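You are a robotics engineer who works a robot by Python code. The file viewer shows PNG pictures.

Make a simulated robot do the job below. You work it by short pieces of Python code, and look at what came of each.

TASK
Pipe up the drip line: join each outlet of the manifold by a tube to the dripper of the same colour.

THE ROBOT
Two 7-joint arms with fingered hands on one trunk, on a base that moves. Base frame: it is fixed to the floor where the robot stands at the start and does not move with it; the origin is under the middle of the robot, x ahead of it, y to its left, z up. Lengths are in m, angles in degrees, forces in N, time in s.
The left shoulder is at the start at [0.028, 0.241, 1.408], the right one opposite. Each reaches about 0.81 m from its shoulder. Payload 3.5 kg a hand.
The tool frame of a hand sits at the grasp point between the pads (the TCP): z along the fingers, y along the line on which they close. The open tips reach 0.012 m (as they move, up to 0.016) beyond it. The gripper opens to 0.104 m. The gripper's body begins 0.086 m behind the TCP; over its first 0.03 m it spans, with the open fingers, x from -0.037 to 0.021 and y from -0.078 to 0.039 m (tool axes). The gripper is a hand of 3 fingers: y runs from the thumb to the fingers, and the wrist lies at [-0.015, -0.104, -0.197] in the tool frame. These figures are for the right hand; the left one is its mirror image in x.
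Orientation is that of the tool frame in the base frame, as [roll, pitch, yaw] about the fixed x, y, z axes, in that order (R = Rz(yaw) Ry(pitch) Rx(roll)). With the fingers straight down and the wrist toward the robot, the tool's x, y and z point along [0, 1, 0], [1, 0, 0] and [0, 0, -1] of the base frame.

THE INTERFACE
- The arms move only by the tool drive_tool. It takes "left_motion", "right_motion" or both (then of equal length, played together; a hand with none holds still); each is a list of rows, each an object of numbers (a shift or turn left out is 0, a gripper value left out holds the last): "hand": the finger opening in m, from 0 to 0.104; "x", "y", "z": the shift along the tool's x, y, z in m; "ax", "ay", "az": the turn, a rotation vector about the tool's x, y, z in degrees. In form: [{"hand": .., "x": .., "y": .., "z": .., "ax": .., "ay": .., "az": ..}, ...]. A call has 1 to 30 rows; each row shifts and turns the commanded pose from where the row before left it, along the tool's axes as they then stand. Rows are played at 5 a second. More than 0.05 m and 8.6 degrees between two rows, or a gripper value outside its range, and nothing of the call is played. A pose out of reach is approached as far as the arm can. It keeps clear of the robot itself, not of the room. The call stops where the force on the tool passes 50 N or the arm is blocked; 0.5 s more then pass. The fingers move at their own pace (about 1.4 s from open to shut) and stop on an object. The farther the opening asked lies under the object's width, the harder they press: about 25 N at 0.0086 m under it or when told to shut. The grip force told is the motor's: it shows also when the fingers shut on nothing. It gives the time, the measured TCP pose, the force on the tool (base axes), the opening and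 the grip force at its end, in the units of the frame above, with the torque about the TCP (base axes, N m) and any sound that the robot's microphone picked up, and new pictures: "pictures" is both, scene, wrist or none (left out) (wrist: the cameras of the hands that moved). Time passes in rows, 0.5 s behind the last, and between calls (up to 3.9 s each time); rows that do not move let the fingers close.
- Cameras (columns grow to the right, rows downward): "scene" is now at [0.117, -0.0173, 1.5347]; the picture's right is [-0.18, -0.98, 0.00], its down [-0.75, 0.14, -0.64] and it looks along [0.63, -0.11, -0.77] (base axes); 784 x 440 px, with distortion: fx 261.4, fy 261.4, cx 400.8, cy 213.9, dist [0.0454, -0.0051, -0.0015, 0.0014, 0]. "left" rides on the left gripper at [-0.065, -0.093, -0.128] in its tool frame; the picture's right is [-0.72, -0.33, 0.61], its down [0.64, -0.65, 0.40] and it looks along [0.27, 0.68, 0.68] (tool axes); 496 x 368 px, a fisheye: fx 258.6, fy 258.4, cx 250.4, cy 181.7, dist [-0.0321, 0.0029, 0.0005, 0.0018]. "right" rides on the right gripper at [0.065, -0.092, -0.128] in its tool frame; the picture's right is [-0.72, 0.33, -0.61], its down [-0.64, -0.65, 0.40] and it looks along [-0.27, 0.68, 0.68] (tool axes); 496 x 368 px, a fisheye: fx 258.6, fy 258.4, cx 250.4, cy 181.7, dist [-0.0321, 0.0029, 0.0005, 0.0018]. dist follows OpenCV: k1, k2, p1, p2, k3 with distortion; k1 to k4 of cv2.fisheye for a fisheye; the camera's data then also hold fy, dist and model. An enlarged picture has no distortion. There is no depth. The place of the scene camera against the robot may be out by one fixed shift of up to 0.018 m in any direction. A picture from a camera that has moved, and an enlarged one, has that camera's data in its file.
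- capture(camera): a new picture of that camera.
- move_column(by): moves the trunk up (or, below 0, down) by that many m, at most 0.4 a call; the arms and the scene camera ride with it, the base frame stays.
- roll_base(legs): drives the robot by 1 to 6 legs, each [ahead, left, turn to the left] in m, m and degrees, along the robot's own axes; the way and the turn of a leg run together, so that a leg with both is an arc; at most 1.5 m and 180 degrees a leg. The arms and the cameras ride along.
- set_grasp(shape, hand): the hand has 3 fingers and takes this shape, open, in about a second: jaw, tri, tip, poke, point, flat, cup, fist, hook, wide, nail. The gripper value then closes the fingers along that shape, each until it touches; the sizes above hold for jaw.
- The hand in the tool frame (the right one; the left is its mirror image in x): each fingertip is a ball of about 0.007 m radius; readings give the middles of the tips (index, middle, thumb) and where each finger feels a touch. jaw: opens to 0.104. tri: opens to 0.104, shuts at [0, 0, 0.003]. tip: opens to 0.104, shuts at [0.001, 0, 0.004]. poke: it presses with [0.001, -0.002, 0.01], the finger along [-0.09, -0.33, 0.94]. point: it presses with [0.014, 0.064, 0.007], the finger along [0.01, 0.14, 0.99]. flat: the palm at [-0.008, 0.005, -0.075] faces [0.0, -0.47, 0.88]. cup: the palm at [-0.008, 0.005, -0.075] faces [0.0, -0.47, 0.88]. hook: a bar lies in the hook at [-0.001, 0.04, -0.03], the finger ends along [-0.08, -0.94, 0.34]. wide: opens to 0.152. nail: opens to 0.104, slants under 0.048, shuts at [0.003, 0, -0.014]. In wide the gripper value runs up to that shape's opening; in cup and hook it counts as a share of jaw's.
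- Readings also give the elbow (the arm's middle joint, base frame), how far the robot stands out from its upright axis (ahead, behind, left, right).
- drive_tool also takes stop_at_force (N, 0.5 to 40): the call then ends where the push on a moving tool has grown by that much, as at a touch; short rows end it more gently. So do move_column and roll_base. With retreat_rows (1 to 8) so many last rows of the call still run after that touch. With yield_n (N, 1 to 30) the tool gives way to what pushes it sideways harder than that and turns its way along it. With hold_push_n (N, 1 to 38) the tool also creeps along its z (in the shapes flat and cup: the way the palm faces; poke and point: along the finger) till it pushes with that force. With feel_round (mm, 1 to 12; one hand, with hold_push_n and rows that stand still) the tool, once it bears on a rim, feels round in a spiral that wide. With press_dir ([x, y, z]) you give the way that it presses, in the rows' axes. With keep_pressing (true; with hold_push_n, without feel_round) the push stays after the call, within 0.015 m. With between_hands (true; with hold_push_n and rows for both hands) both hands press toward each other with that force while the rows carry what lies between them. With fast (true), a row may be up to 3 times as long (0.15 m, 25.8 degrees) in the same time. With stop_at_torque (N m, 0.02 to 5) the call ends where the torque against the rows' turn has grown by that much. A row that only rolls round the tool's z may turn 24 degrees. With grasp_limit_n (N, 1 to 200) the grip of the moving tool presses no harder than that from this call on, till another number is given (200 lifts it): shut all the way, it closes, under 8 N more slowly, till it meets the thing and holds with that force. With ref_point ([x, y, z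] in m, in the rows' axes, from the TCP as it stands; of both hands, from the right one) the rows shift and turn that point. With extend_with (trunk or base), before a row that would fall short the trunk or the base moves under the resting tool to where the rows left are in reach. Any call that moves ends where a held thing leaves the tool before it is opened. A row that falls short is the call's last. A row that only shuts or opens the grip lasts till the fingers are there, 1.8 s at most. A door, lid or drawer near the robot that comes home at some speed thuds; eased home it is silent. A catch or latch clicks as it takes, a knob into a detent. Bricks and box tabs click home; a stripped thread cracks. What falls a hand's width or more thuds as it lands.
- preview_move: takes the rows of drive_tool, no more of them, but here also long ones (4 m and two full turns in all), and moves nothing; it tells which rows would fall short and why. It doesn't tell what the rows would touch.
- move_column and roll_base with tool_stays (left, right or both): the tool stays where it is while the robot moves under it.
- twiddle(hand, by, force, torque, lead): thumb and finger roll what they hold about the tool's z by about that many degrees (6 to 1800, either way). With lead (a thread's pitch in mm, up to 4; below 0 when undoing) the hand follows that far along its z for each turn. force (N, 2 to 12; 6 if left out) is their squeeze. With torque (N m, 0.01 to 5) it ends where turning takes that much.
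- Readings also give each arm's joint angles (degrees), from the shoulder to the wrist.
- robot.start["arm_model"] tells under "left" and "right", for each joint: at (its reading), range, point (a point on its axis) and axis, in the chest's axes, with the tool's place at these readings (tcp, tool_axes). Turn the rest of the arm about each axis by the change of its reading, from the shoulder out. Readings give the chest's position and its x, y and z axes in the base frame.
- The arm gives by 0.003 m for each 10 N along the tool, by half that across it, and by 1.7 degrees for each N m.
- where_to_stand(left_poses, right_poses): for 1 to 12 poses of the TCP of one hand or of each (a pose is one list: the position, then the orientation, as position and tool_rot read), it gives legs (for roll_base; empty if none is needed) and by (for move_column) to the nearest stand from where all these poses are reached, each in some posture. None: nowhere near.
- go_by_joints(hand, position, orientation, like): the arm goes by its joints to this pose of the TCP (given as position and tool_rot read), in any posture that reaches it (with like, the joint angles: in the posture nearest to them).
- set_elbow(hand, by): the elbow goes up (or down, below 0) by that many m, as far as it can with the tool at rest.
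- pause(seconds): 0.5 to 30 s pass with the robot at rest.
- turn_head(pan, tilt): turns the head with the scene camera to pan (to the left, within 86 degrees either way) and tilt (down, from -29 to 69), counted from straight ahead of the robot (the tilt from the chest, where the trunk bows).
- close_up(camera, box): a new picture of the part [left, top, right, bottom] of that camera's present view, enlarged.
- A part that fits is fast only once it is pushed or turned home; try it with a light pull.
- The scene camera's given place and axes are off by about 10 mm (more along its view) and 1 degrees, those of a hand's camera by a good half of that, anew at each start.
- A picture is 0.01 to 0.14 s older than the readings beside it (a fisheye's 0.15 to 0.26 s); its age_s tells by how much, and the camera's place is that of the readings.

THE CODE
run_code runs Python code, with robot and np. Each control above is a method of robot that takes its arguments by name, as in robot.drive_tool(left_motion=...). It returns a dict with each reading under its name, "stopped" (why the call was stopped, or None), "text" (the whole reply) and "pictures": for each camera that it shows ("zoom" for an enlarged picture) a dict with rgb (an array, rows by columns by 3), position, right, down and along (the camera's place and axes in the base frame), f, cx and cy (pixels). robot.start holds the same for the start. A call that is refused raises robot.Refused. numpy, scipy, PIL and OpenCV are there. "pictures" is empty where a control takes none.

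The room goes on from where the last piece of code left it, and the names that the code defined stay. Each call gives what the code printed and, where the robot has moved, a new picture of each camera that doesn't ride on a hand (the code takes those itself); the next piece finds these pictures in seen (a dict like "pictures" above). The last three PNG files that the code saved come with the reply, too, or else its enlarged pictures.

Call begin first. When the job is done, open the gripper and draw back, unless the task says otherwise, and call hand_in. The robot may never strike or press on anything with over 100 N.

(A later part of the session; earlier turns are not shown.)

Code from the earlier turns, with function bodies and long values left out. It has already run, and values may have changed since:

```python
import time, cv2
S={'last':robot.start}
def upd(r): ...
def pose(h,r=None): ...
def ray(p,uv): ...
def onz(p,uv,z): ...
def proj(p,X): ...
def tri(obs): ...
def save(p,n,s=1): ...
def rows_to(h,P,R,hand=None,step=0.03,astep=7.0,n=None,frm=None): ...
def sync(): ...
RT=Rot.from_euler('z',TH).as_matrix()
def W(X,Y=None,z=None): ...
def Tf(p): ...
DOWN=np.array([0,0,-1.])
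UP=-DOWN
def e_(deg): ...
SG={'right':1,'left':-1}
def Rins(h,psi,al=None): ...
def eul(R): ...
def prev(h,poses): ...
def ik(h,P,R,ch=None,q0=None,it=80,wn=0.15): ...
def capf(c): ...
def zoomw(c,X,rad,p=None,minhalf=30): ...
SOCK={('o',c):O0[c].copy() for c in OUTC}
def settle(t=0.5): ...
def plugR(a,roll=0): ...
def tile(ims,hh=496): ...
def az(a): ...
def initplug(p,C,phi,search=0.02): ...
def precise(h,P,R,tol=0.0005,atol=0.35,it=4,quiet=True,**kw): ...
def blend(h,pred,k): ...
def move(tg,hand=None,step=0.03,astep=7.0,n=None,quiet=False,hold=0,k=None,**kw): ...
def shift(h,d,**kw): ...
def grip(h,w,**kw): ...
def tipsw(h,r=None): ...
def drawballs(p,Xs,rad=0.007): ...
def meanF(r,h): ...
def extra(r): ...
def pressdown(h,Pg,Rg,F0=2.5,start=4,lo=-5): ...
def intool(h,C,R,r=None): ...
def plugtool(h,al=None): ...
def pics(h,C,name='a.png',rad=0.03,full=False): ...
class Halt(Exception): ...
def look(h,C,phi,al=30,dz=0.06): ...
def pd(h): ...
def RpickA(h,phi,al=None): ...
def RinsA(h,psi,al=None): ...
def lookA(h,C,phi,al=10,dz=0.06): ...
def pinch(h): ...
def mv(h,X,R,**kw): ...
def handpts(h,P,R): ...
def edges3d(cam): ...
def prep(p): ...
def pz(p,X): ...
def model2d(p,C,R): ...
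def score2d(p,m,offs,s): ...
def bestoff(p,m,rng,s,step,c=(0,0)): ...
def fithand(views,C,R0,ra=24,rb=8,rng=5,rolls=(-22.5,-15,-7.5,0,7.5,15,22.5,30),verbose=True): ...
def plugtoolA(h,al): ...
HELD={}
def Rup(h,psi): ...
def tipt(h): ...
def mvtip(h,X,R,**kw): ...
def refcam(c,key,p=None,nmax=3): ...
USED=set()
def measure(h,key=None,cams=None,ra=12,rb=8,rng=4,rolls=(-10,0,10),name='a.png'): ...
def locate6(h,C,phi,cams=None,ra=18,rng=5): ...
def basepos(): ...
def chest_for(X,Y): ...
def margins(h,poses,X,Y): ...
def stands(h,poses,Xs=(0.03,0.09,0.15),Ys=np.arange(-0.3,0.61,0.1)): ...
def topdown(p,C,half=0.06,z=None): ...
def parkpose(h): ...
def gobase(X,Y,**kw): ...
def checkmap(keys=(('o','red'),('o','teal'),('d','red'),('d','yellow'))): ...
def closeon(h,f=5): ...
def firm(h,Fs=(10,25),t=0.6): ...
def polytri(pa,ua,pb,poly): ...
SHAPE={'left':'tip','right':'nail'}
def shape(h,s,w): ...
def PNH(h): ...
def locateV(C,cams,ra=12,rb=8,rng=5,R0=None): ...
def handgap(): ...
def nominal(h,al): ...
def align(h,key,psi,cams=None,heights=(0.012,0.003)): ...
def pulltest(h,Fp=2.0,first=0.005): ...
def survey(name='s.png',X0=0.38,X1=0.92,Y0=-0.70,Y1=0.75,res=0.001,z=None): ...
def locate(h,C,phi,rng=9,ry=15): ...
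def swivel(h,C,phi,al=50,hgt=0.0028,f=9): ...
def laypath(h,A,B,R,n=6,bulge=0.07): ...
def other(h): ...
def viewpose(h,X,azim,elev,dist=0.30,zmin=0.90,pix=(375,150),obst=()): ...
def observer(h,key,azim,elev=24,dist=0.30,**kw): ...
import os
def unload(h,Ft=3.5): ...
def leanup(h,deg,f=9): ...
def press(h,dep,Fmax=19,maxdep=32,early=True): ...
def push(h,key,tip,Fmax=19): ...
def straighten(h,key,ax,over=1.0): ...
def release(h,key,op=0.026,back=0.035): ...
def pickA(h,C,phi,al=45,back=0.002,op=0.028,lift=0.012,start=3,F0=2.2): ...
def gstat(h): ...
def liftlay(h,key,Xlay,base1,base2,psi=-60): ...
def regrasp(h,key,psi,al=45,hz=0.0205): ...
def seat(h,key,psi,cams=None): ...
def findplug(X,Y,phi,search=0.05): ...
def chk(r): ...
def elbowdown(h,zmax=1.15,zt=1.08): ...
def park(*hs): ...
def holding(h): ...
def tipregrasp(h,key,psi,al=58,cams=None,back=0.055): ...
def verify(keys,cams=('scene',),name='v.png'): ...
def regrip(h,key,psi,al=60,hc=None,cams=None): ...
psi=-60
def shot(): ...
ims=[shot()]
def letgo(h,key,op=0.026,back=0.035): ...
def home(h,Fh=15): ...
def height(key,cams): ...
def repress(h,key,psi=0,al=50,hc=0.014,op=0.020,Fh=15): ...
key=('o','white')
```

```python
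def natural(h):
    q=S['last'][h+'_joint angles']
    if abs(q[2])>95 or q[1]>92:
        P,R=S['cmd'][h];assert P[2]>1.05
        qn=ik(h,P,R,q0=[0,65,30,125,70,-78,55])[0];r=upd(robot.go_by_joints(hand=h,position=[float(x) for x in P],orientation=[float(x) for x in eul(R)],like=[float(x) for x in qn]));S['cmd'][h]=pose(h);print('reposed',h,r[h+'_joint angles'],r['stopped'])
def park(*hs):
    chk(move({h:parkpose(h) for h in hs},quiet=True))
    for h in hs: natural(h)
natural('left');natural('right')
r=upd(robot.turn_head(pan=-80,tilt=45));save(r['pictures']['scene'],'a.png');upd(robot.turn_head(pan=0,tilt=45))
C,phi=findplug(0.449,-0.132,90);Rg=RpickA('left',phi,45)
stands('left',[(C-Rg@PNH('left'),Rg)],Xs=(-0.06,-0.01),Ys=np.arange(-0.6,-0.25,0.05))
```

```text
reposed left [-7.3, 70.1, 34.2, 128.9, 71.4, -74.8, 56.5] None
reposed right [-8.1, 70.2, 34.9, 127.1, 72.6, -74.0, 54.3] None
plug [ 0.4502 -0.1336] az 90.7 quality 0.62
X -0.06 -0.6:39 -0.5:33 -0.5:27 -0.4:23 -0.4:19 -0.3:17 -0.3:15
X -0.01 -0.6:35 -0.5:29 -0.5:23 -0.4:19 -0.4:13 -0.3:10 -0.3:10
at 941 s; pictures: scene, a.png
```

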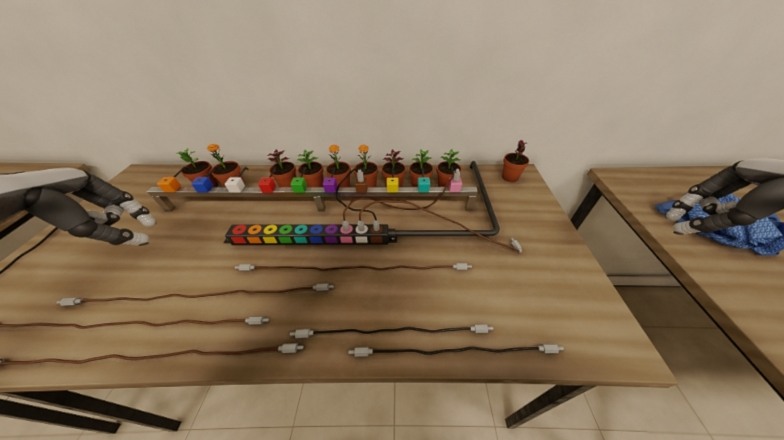

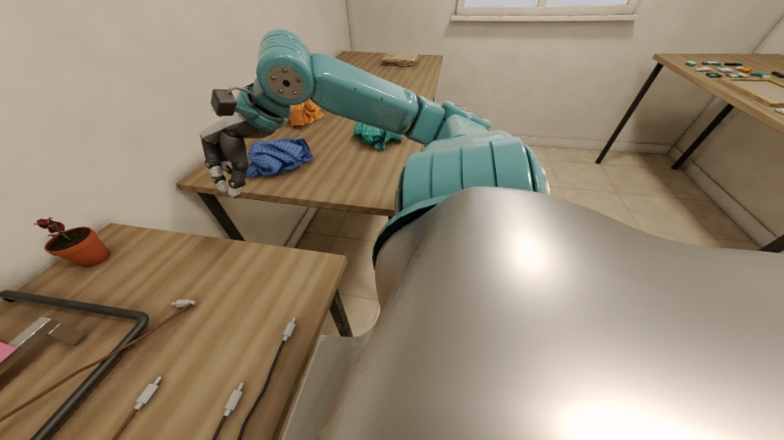

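```python
def seat(h,key,psi,cams=None,stage2='A'):
    mvtip(h,SOCK[key]+[0,0,0.03],Rup(h,psi),step=0.015,astep=5,hold=2,stop_at_force=5)
    measure(h,key,cams,ra=18,rolls=(-15,0,15))
    tip,ax=align(h,key,psi,cams);os.remove('c.png');off=tip-SOCK[key];al=np.degrees(np.arcsin(HELD[h][1][2,0]));save(tile(S['ovs'],300),'a.png')
    if np.linalg.norm(off[:2])>0.003 or not(0<off[2]<0.007) or np.degrees(np.arccos(-ax[2]))>5: raise Halt('alignment doubtful')
    d=SOCK[key]-tip;chk(shift(h,[d[0],d[1],0],hold=2,quiet=True,k=0))
    sn=press(h,-off[2]*1000,Fmax=14.5) if al>=27 else press(h,-off[2]*1000,Fmax=6.5,maxdep=11)
    if not sn:
        if SHAPE[h]=='tip': raise Halt('no snap')
        unload(h,3);ovs=S['ovs'];tip,ax=measure(h,key,cams,ra=0,rb=0,rng=4,rolls=(0,),name='c.png');os.remove('c.png')
        if -(tip-SOCK[key])[2]<0.003: raise Halt('barb not in')
        tipregrasp(h,key,psi,cams=cams);sn=press(h,6,early=False,Fmax=18)
        if not sn: raise Halt('no snap')
    home(h,14);letgo(h,key)
_measure=measure
def measure(*a,**k):
    import io,contextlib
    with contextlib.redirect_stdout(io.StringIO()) as f: out=_measure(*a,**k)
    L=f.getvalue().split('\n');print([l for l in L if l.startswith('handfit')][0].split('alts')[0][8:],L[-2].strip());return out
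gobase(-0.04,-0.48);shape('left','nail',0.028)
C,phi=lookA('left',C,phi,dz=0.07)
r=pickA('left',C,phi,45);gstat('left')
key=('o','purple');psi=-52
mv('left',pinch('left')+RT@np.array([0.01,-0.05,0.09]),S['cmd']['left'][1],step=0.02)
mv('left',W(0.50,-0.25,1.03),Rup('left',-80),astep=6);mv('left',W(0.52,-0.28,1.17),Rup('left',-80),step=0.02);gstat('left')
gobase(0.06,-0.30);mv('left',W(0.53,-0.11,1.17),Rup('left',-75),step=0.015,hold=3)
laypath('left',pinch('left'),SOCK[key]+RT@np.array([-0.02,0.01,0.085]),Rup('left',-65),bulge=0.03,n=4);gstat('left')
gobase(0.11,-0.19,tool_stays='left');gstat('left')
save(zoomw('scene',W(0.60,-0.12,0.87),0.15),'a.png')
```

```text
base (array([-0.0407, -0.4684]), 0.09999999999999964) None []
plug [ 0.4499 -0.1351] az 91.0 quality 0.50
t=951.1 stopped=None
 left p=[0.4715, -0.3924, 0.8705] rot=[-179.8, -37.1, 85.3] F=[-0.1, 0.7, -0.7] T=[0.0, -0.01, -0.01] w=0.0284 g=0.1 err [5.4 5.4 7.6] ['left hand out of reach, approached as far as the arm can: row 5 (row 5: joint 1, 2 at its end (1 is at the shoulder); short by 0.003 m and 2.0 degrees)']
Traceback (most recent call last):
  File "code90", line 23, in <module>
    r=pickA('left',C,phi,45);gstat('left')
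  File "code73", line 13, in pickA
    chk(move({h:(Pg+[0,0,0.045],Rg)},hand={h:op},quiet=True,grasp_limit_n=5));chk(move({h:(Pg+[0,0,0.012],Rg)},step=0.01,quiet=True,stop_at_force=4))
    ~~~^^^^^^^^^^^^^^^^^^^^^^^^^^^^^^^^^^^^^^^^^^^^^^^^^^^^^^^^^^^^^^^^^^^^^^
  File "code77", line 4, in chk
    if 'out of reach' in r['text'] or 'cut short' in r['text']: raise Halt('fell short: '+str(extra(r)))
                                                                ^^^^^^^^^^^^^^^^^^^^^^^^^^^^^^^^^^^^^^^^
Halt: fell short: ['left hand out of reach, approached as far as the arm can: row 5 (row 5: joint 1, 2 at its end (1 is at the shoulder); short by 0.003 m and 2.0 degrees)']
at 951 s; pictures: scene, 1739_zoom.png
```

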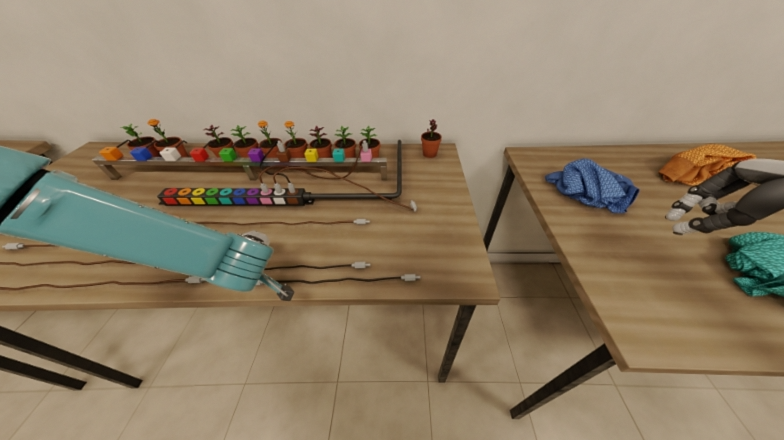

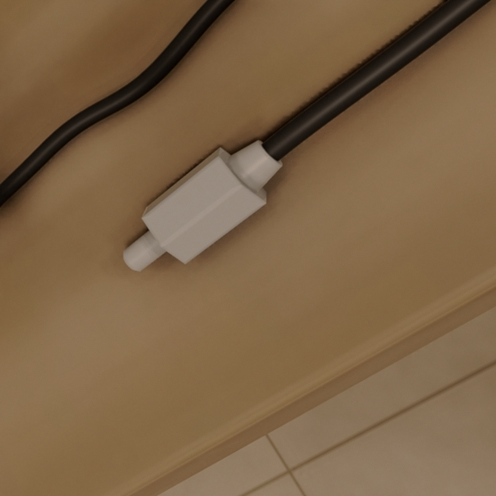

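```python
print(S['last']['left_joint angles'],Tf(S['last']['left_elbow']))
sync();mv('left',C+RT@np.array([0.03,0.03,0.16]),RpickA('left',phi,10))
def joints_to(h,X,R,q0=(35,35,-35,110,10,-65,30)):
    P=np.array(X)-R@PNH(h);assert min(P[2],S['cmd'][h][0][2])>0.955
    qn,e,m,el=ik(h,P,R,q0=list(q0));r=upd(robot.go_by_joints(hand=h,position=[float(x) for x in P],orientation=[float(x) for x in eul(R)],like=[float(x) for x in qn]));S['cmd'][h]=(P,R);blend(h,(P,R),0.5);print('by joints',r[h+'_joint angles'],'elbow z',r[h+'_elbow'][2]);return chk(r)
joints_to('left',C+[0,0,0.16],Rg)
print(prev('left',[(C+[0,0,0.08]-Rg@PNH('left'),Rg),(C-Rg@PNH('left'),Rg)]).split('\n')[0])
mv('left',C+[0,0,0.06],Rg);gstat('left')
```

```text
[-66.8, 146.2, 29.7, 111.9, 35.6, -71.7, 91.9] [ 0.2792 -0.0742  1.2577]
by joints [41.6, 38.3, -38.0, 121.0, -4.0, -111.6, 12.8] elbow z 1.0169
every row is in reach
left grip 0.0284 0.0 None [31.6, 37.3, -42.2, 111.5, -12.0, -97.8, 21.9]
at 957 s; pictures: scene
```

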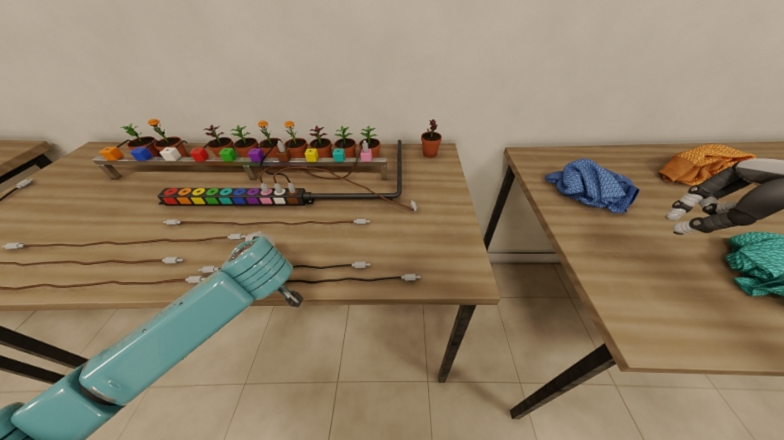

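```python
r=pickA('left',C,phi,45);gstat('left')
key=('o','purple');psi=-52
mv('left',pinch('left')+RT@np.array([0.02,-0.03,0.07]),RpickA('left',phi,15),step=0.02)
mv('left',W(0.50,-0.23,1.03),Rup('left',-80),astep=6);gstat('left');mv('left',W(0.52,-0.28,1.17),Rup('left',-80),step=0.02);gstat('left')
gobase(0.06,-0.30);mv('left',W(0.53,-0.11,1.17),Rup('left',-75),step=0.015,hold=3)
laypath('left',pinch('left'),SOCK[key]+RT@np.array([-0.02,0.01,0.085]),Rup('left',-65),bulge=0.03,n=4);gstat('left')
gobase(0.11,-0.19,tool_stays='left');gstat('left')
save(zoomw('scene',W(0.60,-0.12,0.87),0.15),'a.png')
```

```text
pressed at 0.0 [-0.29  0.85  3.96] [None, None, [-0.007, -0.0168, -0.0084]] [1. 1.]
closed 0.0148 0.0 [0.9  0.17 4.48] [[-0.0029, 0.014, -0.0132], [0.0087, -0.0037, -0.0471], [-0.0019, -0.015, -0.0145]] [[-0.0059, 0.0102, -0.0075], None, [-0.0047, -0.0075, -0.013]]
  firm 10 0.0106 4.6 [[-0.0025, 0.0071, -0.0118], None, [-0.0047, -0.0088, -0.0106]]
  firm 25 0.0102 10.9 [[-0.0003, 0.0075, -0.0102], None, [-0.002, -0.0089, -0.009]]
left grip 0.0102 10.9 [[-0.0003, 0.0075, -0.0102], None, [-0.002, -0.0089, -0.009]] [29.0, 36.0, -45.0, 105.3, -15.0, -92.1, 26.6]
left grip 0.0089 11.1 [[-0.0015, 0.0062, -0.0122], None, [-0.0026, -0.0078, -0.0098]] [25.8, 24.2, 9.2, 108.2, 61.0, -74.0, 38.8]
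left grip 0.0089 11.8 [[-0.0027, 0.0064, -0.0119], None, [-0.0026, -0.0082, -0.0099]] [49.9, 23.2, 0.0, 109.8, 55.8, -88.1, 57.9]
base (array([ 0.0585, -0.2994]), -0.10000000000000053) None ['left_touch: [[-0.0016, 0.0056, -0.0117], -, [-0.0024, -0.0081, -0.0104]]']
left grip 0.0083 11.0 [[-0.0026, 0.0068, -0.013], None, [-0.0011, -0.0075, -0.0106]] [32.4, 21.1, 1.6, 82.3, 51.2, -51.7, 35.0]
base (array([ 0.1133, -0.1962]), 0.1999999999999993) None ['left_touch: [[-0.0011, 0.0069, -0.0122], -, [-0.001, -0.0064, -0.0121]]']
left grip 0.008 11.3 [[-0.0011, 0.0069, -0.0122], None, [-0.001, -0.0064, -0.0121]] [22.5, 10.2, -3.6, 102.3, 30.3, -54.9, 50.7]
at 986 s; pictures: scene, a.png
```

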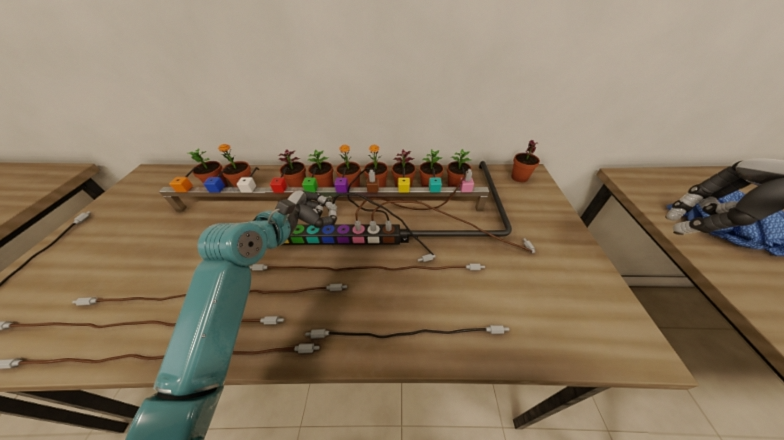

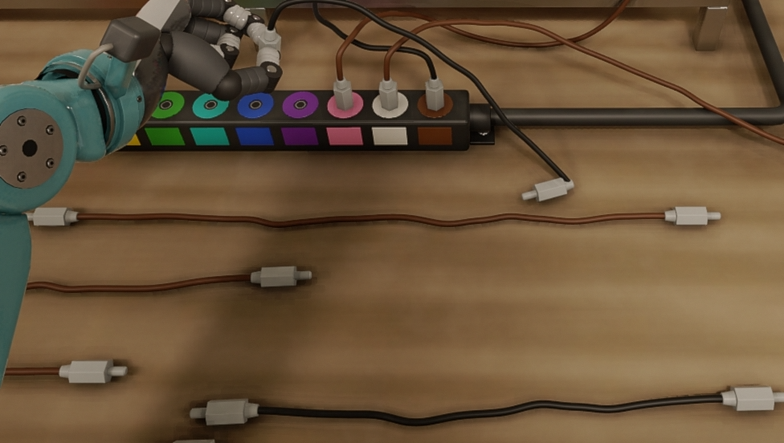

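```python
save(capf('scene'),'s.png',1.5)
```

```text
at 986 s; pictures: s.png
```

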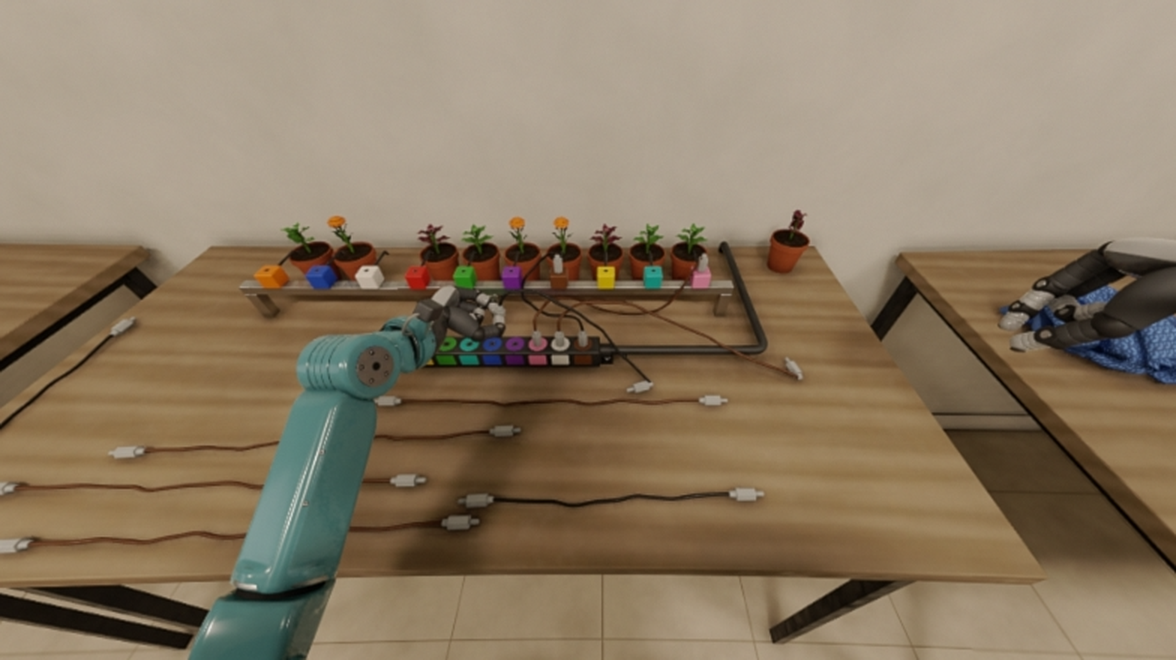

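```python
observer('right',key,-128)
gstat('left')
seat('left',key,psi)
verify([('o','brown'),('o','white'),('o','pink'),key],cams=('right',))
```

```text
view [ 0.701 -0.172  0.995] margin 43
observer joints [56.4, 25.7, -60.0, 100.5, 28.9, -31.8, -11.4]
left grip 0.008 10.9 [[-0.0025, 0.0061, -0.0132], None, [-0.0027, -0.0083, -0.0107]] [22.5, 10.2, -3.7, 102.2, 30.3, -54.8, 50.6]
[10.  -3.  13.8] scores [47. 52. 33.]  in tool [ -3.3  -1.2 -10.1] alpha 22.7 tilt deg [-5.3  8.9] tip-socket mm [-3.5  1.9 30.5]
[ 0.3 -0.3  0.5] scores [45. 56. 37.]  in tool [-2.2 -0.5 -9.2] alpha 22.3 tilt deg [-0.3  0.4] tip-socket mm [ 0.   0.8 11.7]
[-0.2  0.1 -1. ] scores [53. 56. 36.]  in tool [ -2.7  -0.2 -10. ] alpha 22.5 tilt deg [-0.2  0.2] tip-socket mm [ 0.1 -0.3  2.5]
-0:0.2(0,-0) 2:0.5(-0,-1) 4:1.6(-0,-0) 6:2.8(1,0) 8:3.4(2,1) 10:4.7(2,1) 12:7.4(1,1) grip 24.6
unloaded [ 1.3104 -0.0423  2.05  ] [[0.0001, 0.0062, -0.0097], None, [-0.0021, -0.0079, -0.0105]]
[-3.  -1.7 -4.7] scores [54. 51. 36.]  in tool [-3.1 -0.2 -9.1] alpha 23.8 tilt deg [-1.8 -2.9] tip-socket mm [-0.1 -1.  -6.5]
standing plug rel [-0.9 -0.8 18.1] tilt [ 0.4 -0.2]
closed 0.0099 6.3 [-0.25 -0.27  0.19] [[-0.0015, 0.0117, 0.0039], [0.0076, -0.0039, -0.0535], [0.0005, -0.0131, 0.0038]] [[0.0002, 0.0068, 0.0027], None, [-0.0009, -0.0083, 0.0029]]
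  firm 25 0.0081 24.9 [[-0.001, 0.0059, 0.0032], None, [-0.0011, -0.0073, 0.0037]]
8:1.7(-0,-0) 10:4.8(-1,-1) 12:5.7(-1,-1) 13:8.0(-1,-1) 14:9.3(-1,0) 16:10.9(-1,0) 18:13.5(-2,0) 19:10.1(-0,1) SNAP grip 25.1
home at 17.12
unloaded [ 0.0564 -0.6777  3.35  ] [[-0.0006, 0.0063, 0.0029], None, [-0.0003, -0.0085, 0.0031]]
('o', 'brown') centre height 12; ('o', 'white') centre height 12; ('o', 'pink') centre height 12; ('o', 'purple') centre height 12;
at 1037 s; pictures: scene, a.png, b.png, v.png
```

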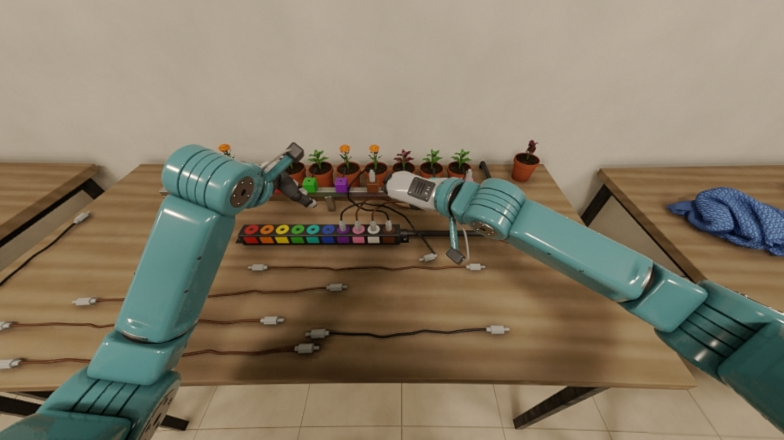

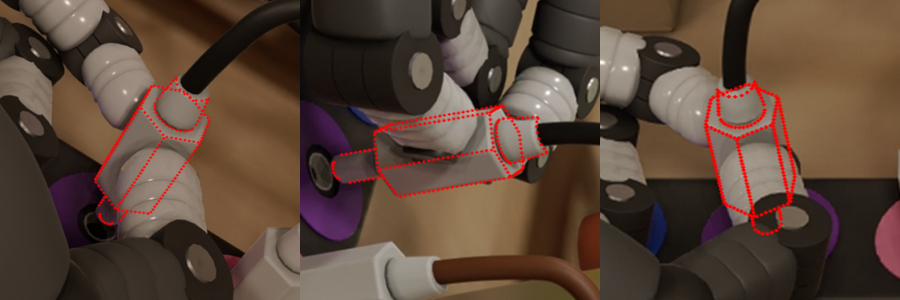

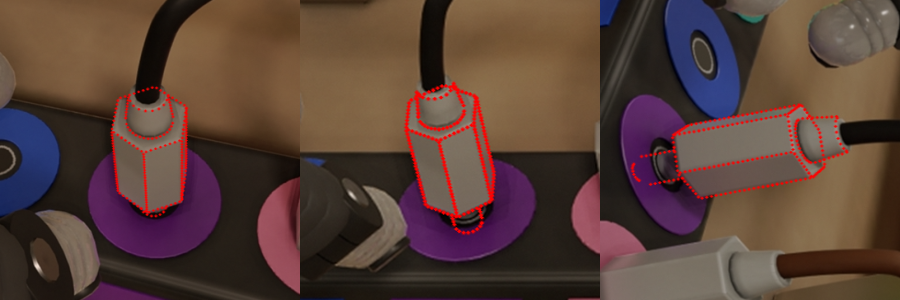

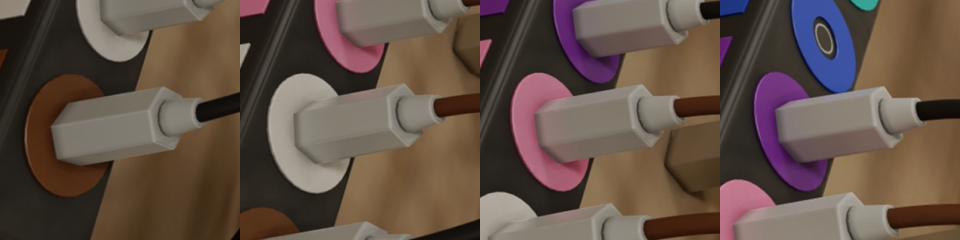

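```python
chk(shift('right',RT@np.array([-0.05,-0.05,0.08]),quiet=True));park('right')
chk(shift('left',RT@np.array([-0.05,0.03,0.05]),quiet=True))
print(Tf(pinch('left')))
z=zoomw('scene',W(0.72,-0.17,0.87),0.16);save(z,'a.png',1.4)
z2=zoomw('left',W(0.72,-0.17,0.87),0.16)
if z2: save(z2,'b.png',1.4)
```

```text
reposed right [-6.7, 69.3, 34.5, 126.8, 72.2, -75.4, 54.2] None
[0.64   0.0399 1.0461]
at 1045 s; pictures: scene, a.png, b.png
```

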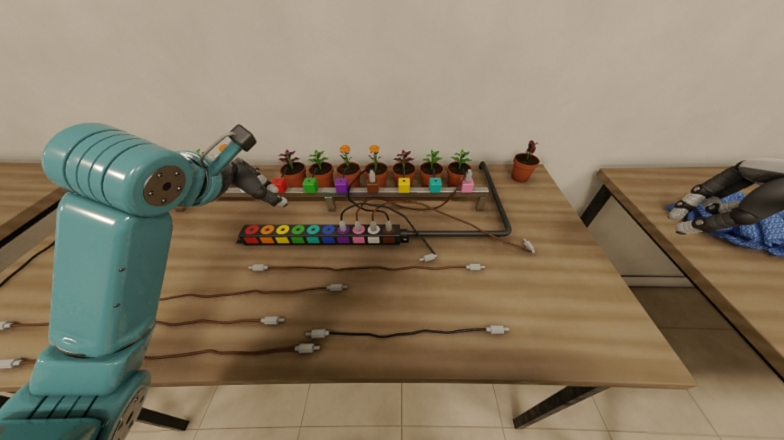

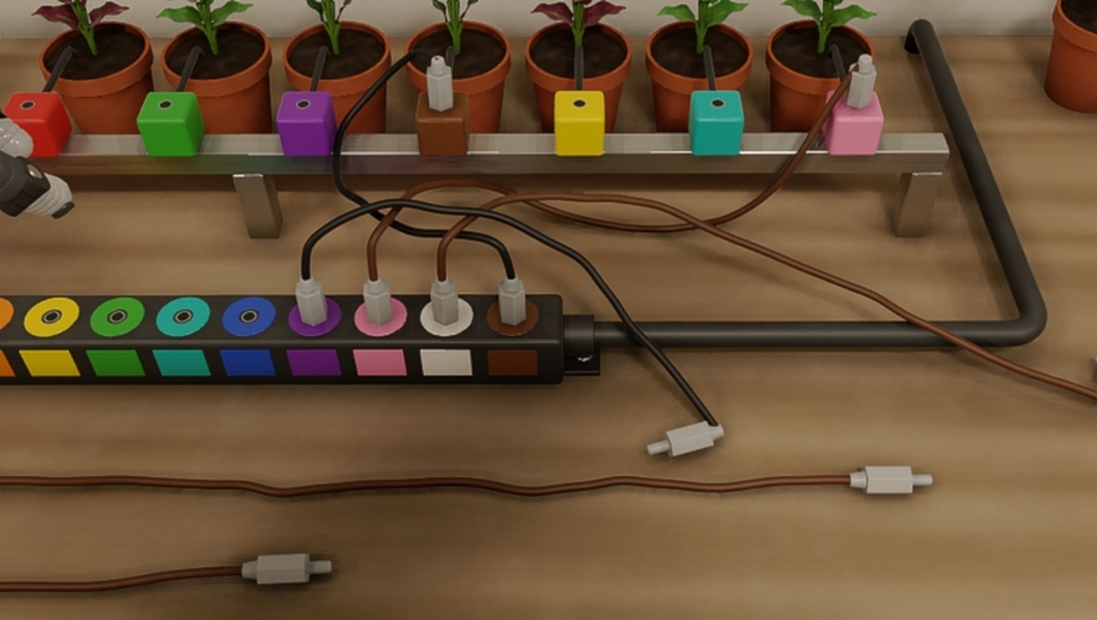

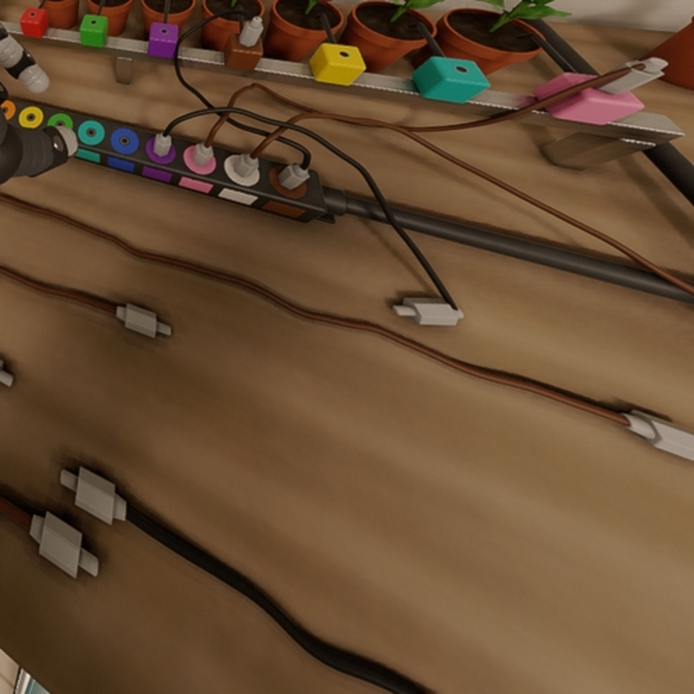

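```python
pa=np.array([(715,425),(680,380),(640,335),(605,290),(580,255),(540,235),(480,212),(420,202),(370,207),(320,238),(306,280)])/1.4
pb=np.array([(457,308),(430,272),(405,240),(385,205),(365,175),(330,148),(300,128),(260,112),(220,110),(185,118),(166,135)])/1.4
TP=[]
for u in pa:
    X,e=polytri(z,u,z2,pb);TP.append(X);print(Tf(X).round(3),np.round(e[0]*1000,1))
TP=np.array(TP);print(np.cumsum(np.linalg.norm(np.diff(TP,axis=0),axis=1)))
```

```text
[ 0.664 -0.261  0.835] 0.0
[ 0.688 -0.243  0.845] 0.0
[ 0.703 -0.221  0.867] 0.0
[ 0.719 -0.201  0.887] 0.0
[ 0.81  -0.189  0.823] 0.6
[ 0.776 -0.164  0.874] 1.0
[ 0.714 -0.136  0.951] 0.0
[ 0.647 -0.117  1.019] 0.0
[ 0.611 -0.103  1.05 ] 0.0
[ 0.728 -0.047  0.921] 0.1
[ 0.723 -0.036  0.893] 0.1
[0.0317 0.0665 0.0985 0.2107 0.2767 0.3801 0.4771 0.5266 0.7096 0.7397]
at 1045 s; pictures: none, as the robot has not moved
```

```python
h='right';print(SHAPE,SG)
A=W(0.712,-0.210,0.878)
def PR(h,X,R): return (np.array(X)-R@PNH(h),R)
ps=[PR(h,A,RpickA(h,-120,-20)),PR(h,W(0.70,-0.19,0.98),RpickA(h,-90,0)),PR(h,W(0.70,-0.17,1.02),RpickA(h,-30,15)),PR(h,W(0.71,-0.15,1.03),RpickA(h,20,25)),PR(h,W(0.72,-0.15,1.03),RpickA(h,45,25))]
pl=[PR('left',W(0.78,-0.10,0.99),RinsA('left',-70,55)),PR('left',SOCK['d','purple']+[0,0,0.02],RinsA('left',-65,55))]
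for X in (0.10,0.15):
    for Y in (-0.3,-0.2,-0.1,0.0):
        print(X,Y,np.round(margins(h,ps,X,Y)),np.round(margins('left',pl,X,Y)))
pa=np.array([(415,55),(390,72),(360,105),(340,135),(337,170),(350,198)])/1.4
pb=np.array([(222,14),(200,28),(180,45),(177,65),(190,88),(213,105)])/1.4
for u in pa:
    X,e=polytri(z,u,z2,pb);print(Tf(X).round(3),np.round(e[0]*1000,1))
```

```text
{'left': 'tip', 'right': 'tip'} {'right': 1, 'left': -1}
0.1 -0.3 [  9.   8.  14.   2. -99.] [52. 32.]
0.1 -0.2 [ 24.  28.  33.  27. -99.] [41. 38.]
0.1 -0.1 [ 36.  28.  48.  39. -99.] [29. 31.]
0.1 0.0 [39. 32. 47. 34. -2.] [13. 12.]
0.15 -0.3 [ 12.  14.  20.  18. -99.] [48. 56.]
0.15 -0.2 [25. 20. 39. 36. 24.] [43. 49.]
0.15 -0.1 [27. 22. 44. 43. 24.] [32. 37.]
0.15 0.0 [33. 28. 41. 38. 18.] [18. 24.]
[ 0.885 -0.085  0.925] 3.4
[ 0.86  -0.073  0.934] 0.0
[ 0.848 -0.054  0.919] 0.1
[ 0.836 -0.042  0.905] 0.0
[ 0.81  -0.042  0.898] 0.0
[ 0.766 -0.058  0.915] 0.0
at 1045 s; pictures: none, as the robot has not moved
```

```python
mv('left',W(0.58,0.12,1.08),S['cmd']['left'][1]);gobase(0.15,-0.18)
h='right';shape(h,'tip',0.028);Rg=RpickA(h,-122,-20)
joints_to(h,A-Rg[:,2]*0.13,Rg)
mv(h,A-Rg[:,2]*0.05,Rg,step=0.015,hold=2,stop_at_force=3)
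za=zoomw(h,A,0.07);zb=zoomw('scene',A,0.07);zc=zoomw('left',A,0.07)
def mark(z,Xs,col=(255,0,0)):
    im=z['rgb'].copy()
    for X in np.reshape(Xs,(-1,3)):
        u=proj(z,X);cv2.circle(im,(int(u[0]),int(u[1])),4,col,1,cv2.LINE_AA)
    return im
save(np.hstack([mark(za,[A,*TP[:4]]),mark(zc,[A,*TP[:4]])]),'a.png');save(mark(zb,[A,*TP[:4]]),'b.png')
```

```text
base (array([ 0.149 , -0.1787]), -0.3000000000000007) None []
by joints [56.2, 13.9, -46.6, 109.9, 12.6, -108.6, 85.9] elbow z 1.03
at 1055 s; pictures: scene, a.png, b.png
```

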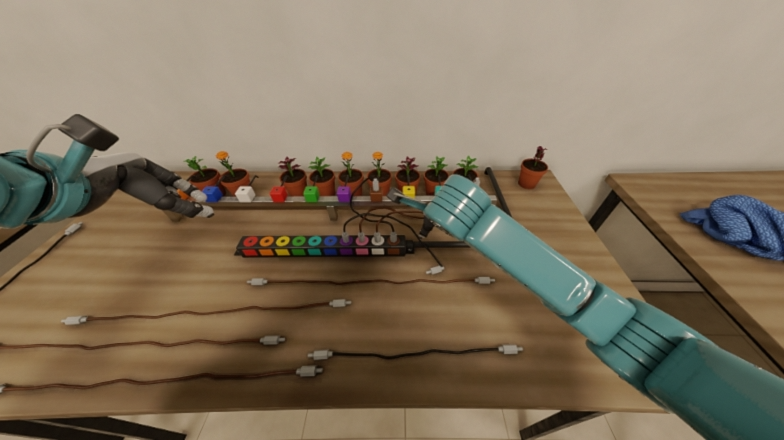

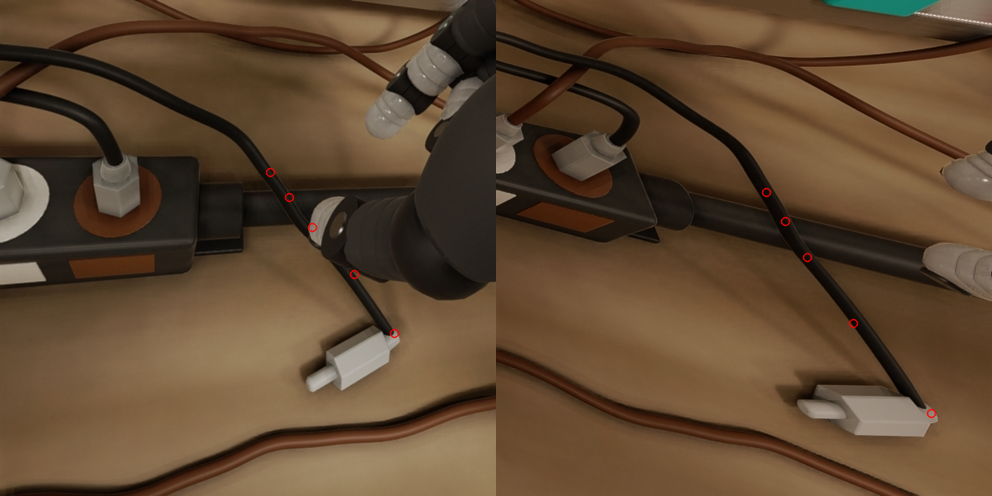

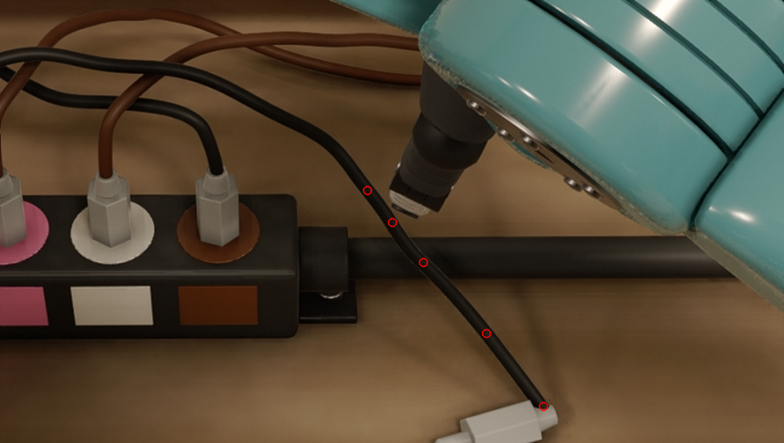

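```python
mv(h,A+Rg[:,2]*0.001,Rg,step=0.008,hold=2,stop_at_force=3)
r=closeon(h,8)
mv(h,W(0.705,-0.20,0.93),RpickA(h,-115,-15),step=0.01,stop_at_force=3);gstat(h)
mv(h,W(0.70,-0.185,0.985),RpickA(h,-90,0),step=0.012,astep=5,hold=3,stop_at_force=3);gstat(h)
X=pinch(h);save(np.hstack([zoomw(h,X-UP*0.03,0.12)['rgb'],zoomw('left',X-UP*0.03,0.14)['rgb']]),'a.png')
```

```text
closed 0.0 8.2 [-0.06  0.03  0.02] [[0.0013, 0.0075, 0.0049], [-0.0091, -0.0045, -0.0503], [0.0002, -0.0077, 0.0047]] None
right grip 0.0 8.4 None [54.9, 8.5, -53.9, 95.9, 9.5, -96.9, 82.7]
right grip 0.0 8.0 None [68.6, 7.7, -58.1, 92.3, 25.2, -98.5, 58.9]
Traceback (most recent call last):
  File "code102", line 6, in <module>
    X=pinch(h);save(np.hstack([zoomw(h,X-UP*0.03,0.12)['rgb'],zoomw('left',X-UP*0.03,0.14)['rgb']]),'a.png')
                                                              ~~~~~~~~~~~~~~~~~~~~~~~~~~~~^^^^^^^
TypeError: 'NoneType' object is not subscriptable
at 1066 s; pictures: scene, 1914_zoom.png
```

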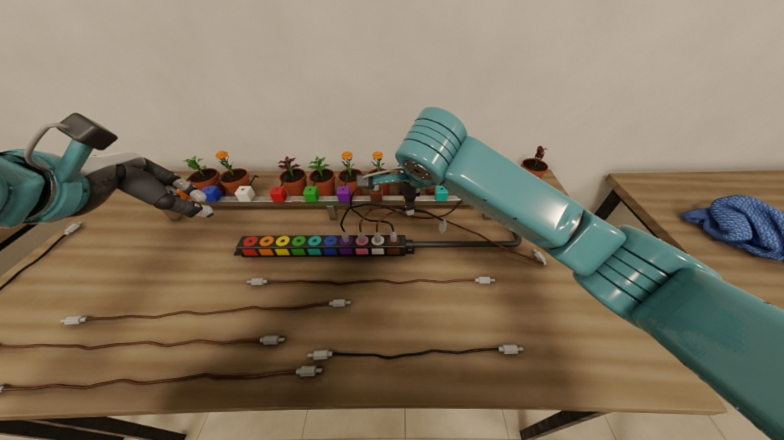

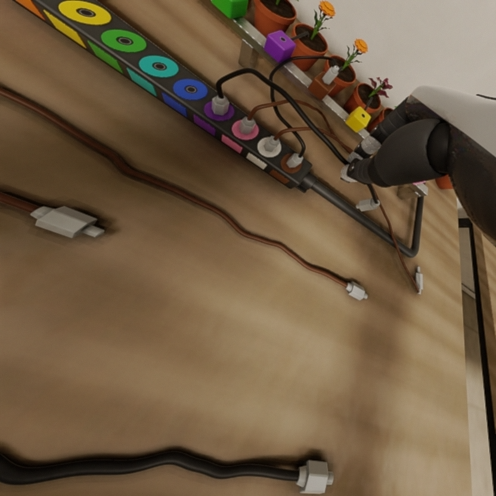

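```python
mv(h,W(0.70,-0.16,1.02),RpickA(h,-45,20),step=0.012,astep=5,stop_at_force=3)
mv(h,W(0.70,-0.14,1.03),RpickA(h,10,28),step=0.012,astep=5,stop_at_force=3)
mv(h,W(0.715,-0.135,1.035),RpickA(h,42,28),step=0.012,astep=5,hold=5,stop_at_force=3);gstat(h)
X=pinch(h)+e_(42)*0.05
za=zoomw(h,X-UP*0.03,0.1);zb=zoomw('scene',X-UP*0.03,0.12);zc=capf('left')
save(za,'a.png');save(zb,'b.png');save(zc,'c.png')
```

```text
right grip 0.0 8.4 None [82.2, 6.4, -56.1, 58.0, 96.7, -81.4, -96.0]
at 1074 s; pictures: scene, a.png, b.png, c.png
```

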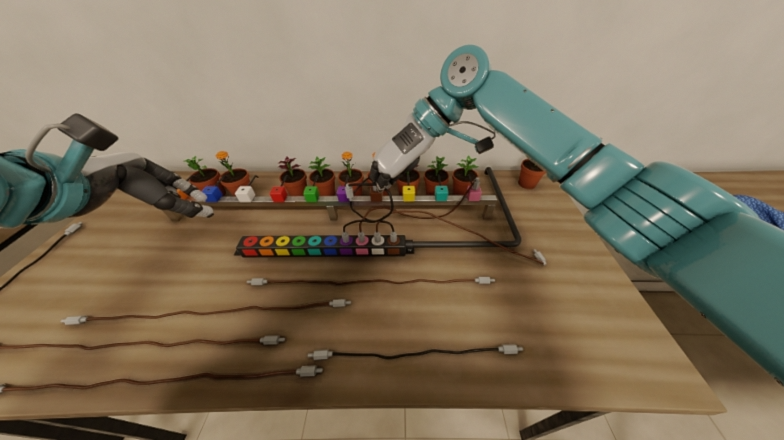

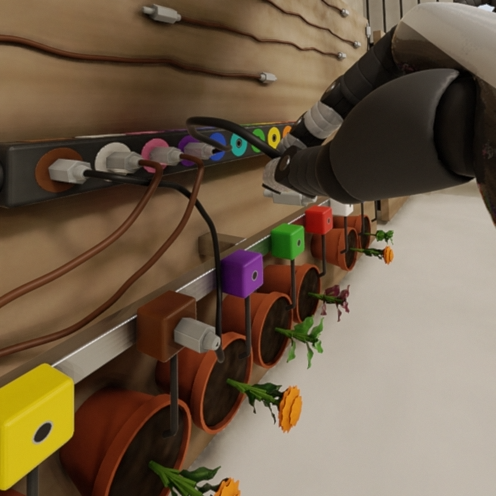

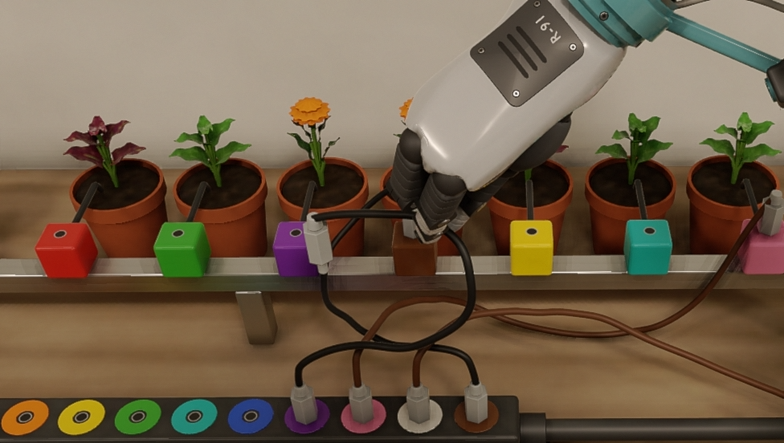

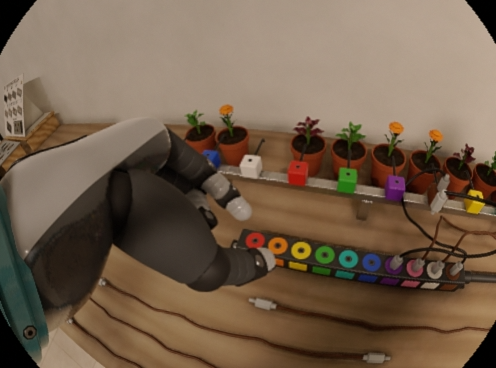

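```python
C,e=tri([(zb,(318,244)),(zc,(439,200))]);print(Tf(C),e)
C,Rp=locateV(C,['scene','left'],rng=7)
h='left';psi=-62;Rl=RinsA(h,psi,55);shape(h,'tip',0.03)
print(prev(h,[PR(h,C-Rl[:,2]*0.1,Rl),PR(h,C,Rl),PR(h,SOCK['d','purple']+[0,0,0.02],Rl)]))
mv(h,C-e_(psi)*0.10+UP*0.04,Rl);mv(h,C-e_(psi)*0.045+UP*0.015,Rl,step=0.015,hold=3,stop_at_force=3);gstat(h)
C,Rp=locateV(C,['scene','left']);save(tile(S['ovs'],400),'a.png')
```

```text
[ 0.7546 -0.0573  0.9885] [np.float64(0.001973558818752601), np.float64(0.001973558818752593)]
handfit [-1.4 -0.  18.8] scores [83. 93.] alts [(176, [-1.0, 0.0, 18.0]), (176, [0.0, 0.0, 19.0]), (176, [0.0, 0.0, 19.0])] ray miss mm [0.2 0.2]
plug [ 0.7534 -0.0572  0.9887] tilt [ 1.4 -0. ] vertex azimuth 11.3
every row is in reach
left fingertips at the last pose, as now bent (base frame): [[0.885, -0.324, 0.944], [0.848, -0.3, 0.981], [0.844, -0.34, 0.945]]
left grip 0.0295 0.2 None [43.3, 26.7, -25.8, 111.9, 23.5, -84.5, 74.9]
handfit [ 0.6  0.1 18.8] scores [89. 48.] alts [(138, [1.0, 0.0, 19.0]), (137, [1.0, 0.0, 19.0]), (137, [1.0, -0.0, 19.0])] ray miss mm [0. 0.]
plug [ 0.7492 -0.0578  0.9914] tilt [-0.6  0.1] vertex azimuth 11.2
at 1079 s; pictures: scene, a.png
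```

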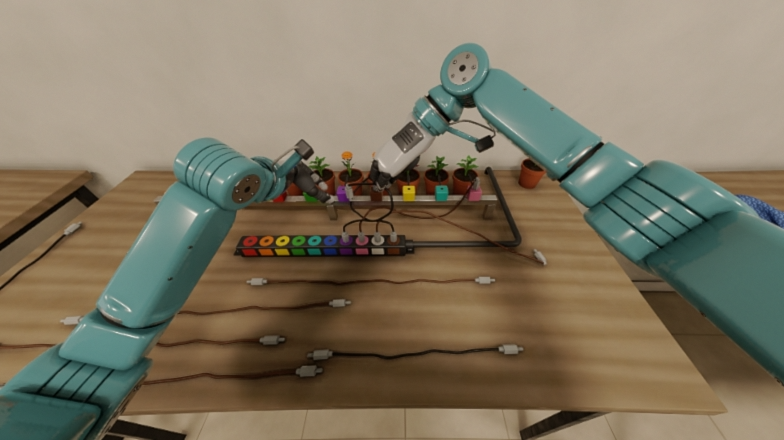

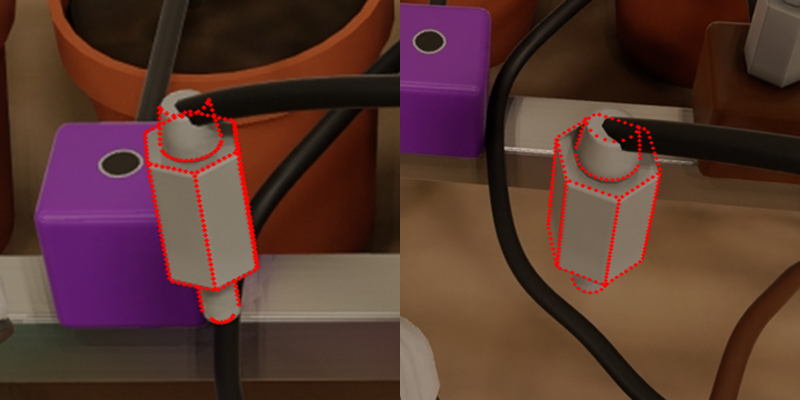

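```python
C,Rp=locateV(C,['scene','left','right']);save(tile(S['ovs'],330),'a.png')
psi=-55;Rl=RinsA(h,psi,55);X=C+UP*0.003
mv(h,X-e_(psi)*0.02+UP*0.006,Rl,step=0.008,hold=2,stop_at_force=3)
C,Rp=locateV(C,['scene','left','right'],ra=4,rb=0);save(tile(S['ovs'],330),'b.png');X=C+UP*0.003
```

```text
handfit [ 0.3  0.6 18.8] scores [87. 40. 37.] alts [(163, [0.0, 0.0, 18.0]), (140, [3.0, -0.0, 19.0]), (127, [10.0, -1.0, 19.0])] ray miss mm [0.2 0.4 0.5]
plug [ 0.7504 -0.0577  0.9907] tilt [-0.3  0.6] vertex azimuth 11.2
handfit [ 0.1  0.1 18.2] scores [76. 49. 33.] alts [(157, [-1.0, 0.0, 19.0]), (154, [1.0, -0.0, 19.0]), (141, [1.0, -0.0, 19.0])] ray miss mm [0.5 0.4 0.3]
plug [ 0.7505 -0.0569  0.9907] tilt [-0.1  0.1] vertex azimuth 11.8
at 1081 s; pictures: scene, a.png, b.png
```

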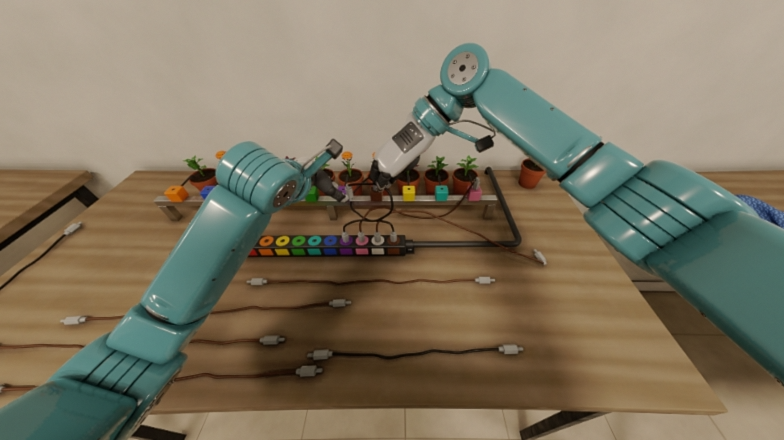

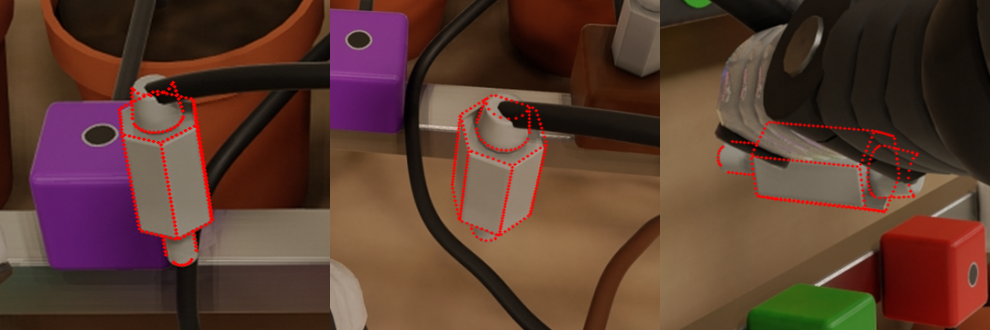

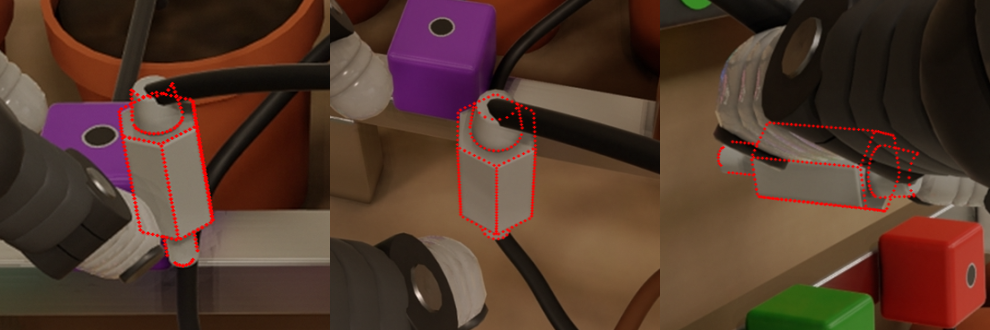

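```python
mv(h,X,Rl,step=0.005,hold=1,k=0.1)
closeon(h,6);r=firm(h,(25,),t=0.4);print(holding(h))
nominal(h,55);HELD[h]=(HELD[h][0]+HELD[h][1][:,0]*0.003,HELD[h][1])
measure(h,None,['left','scene'],ra=10,rolls=(-15,0,15))
```

```text
closed 0.0075 6.7 [0.07 0.2  0.11] [[-0.0006, 0.011, 0.0033], [0.0094, -0.0023, -0.0547], [0.0002, -0.0143, 0.0023]] [[-0.0009, 0.0057, 0.0048], None, [0.0, -0.0082, 0.0031]]
  firm 25 0.0055 25.4 [[-0.0011, 0.0064, 0.0036], None, [-0.0001, -0.0074, 0.0025]]
True
[ 1.   6.8 -7.7] scores [18. 33.]  in tool [-1.8 -9.5  0.6] alpha 57.0 tilt deg [7.  1.6]
at 1085 s; pictures: scene, a.png
```

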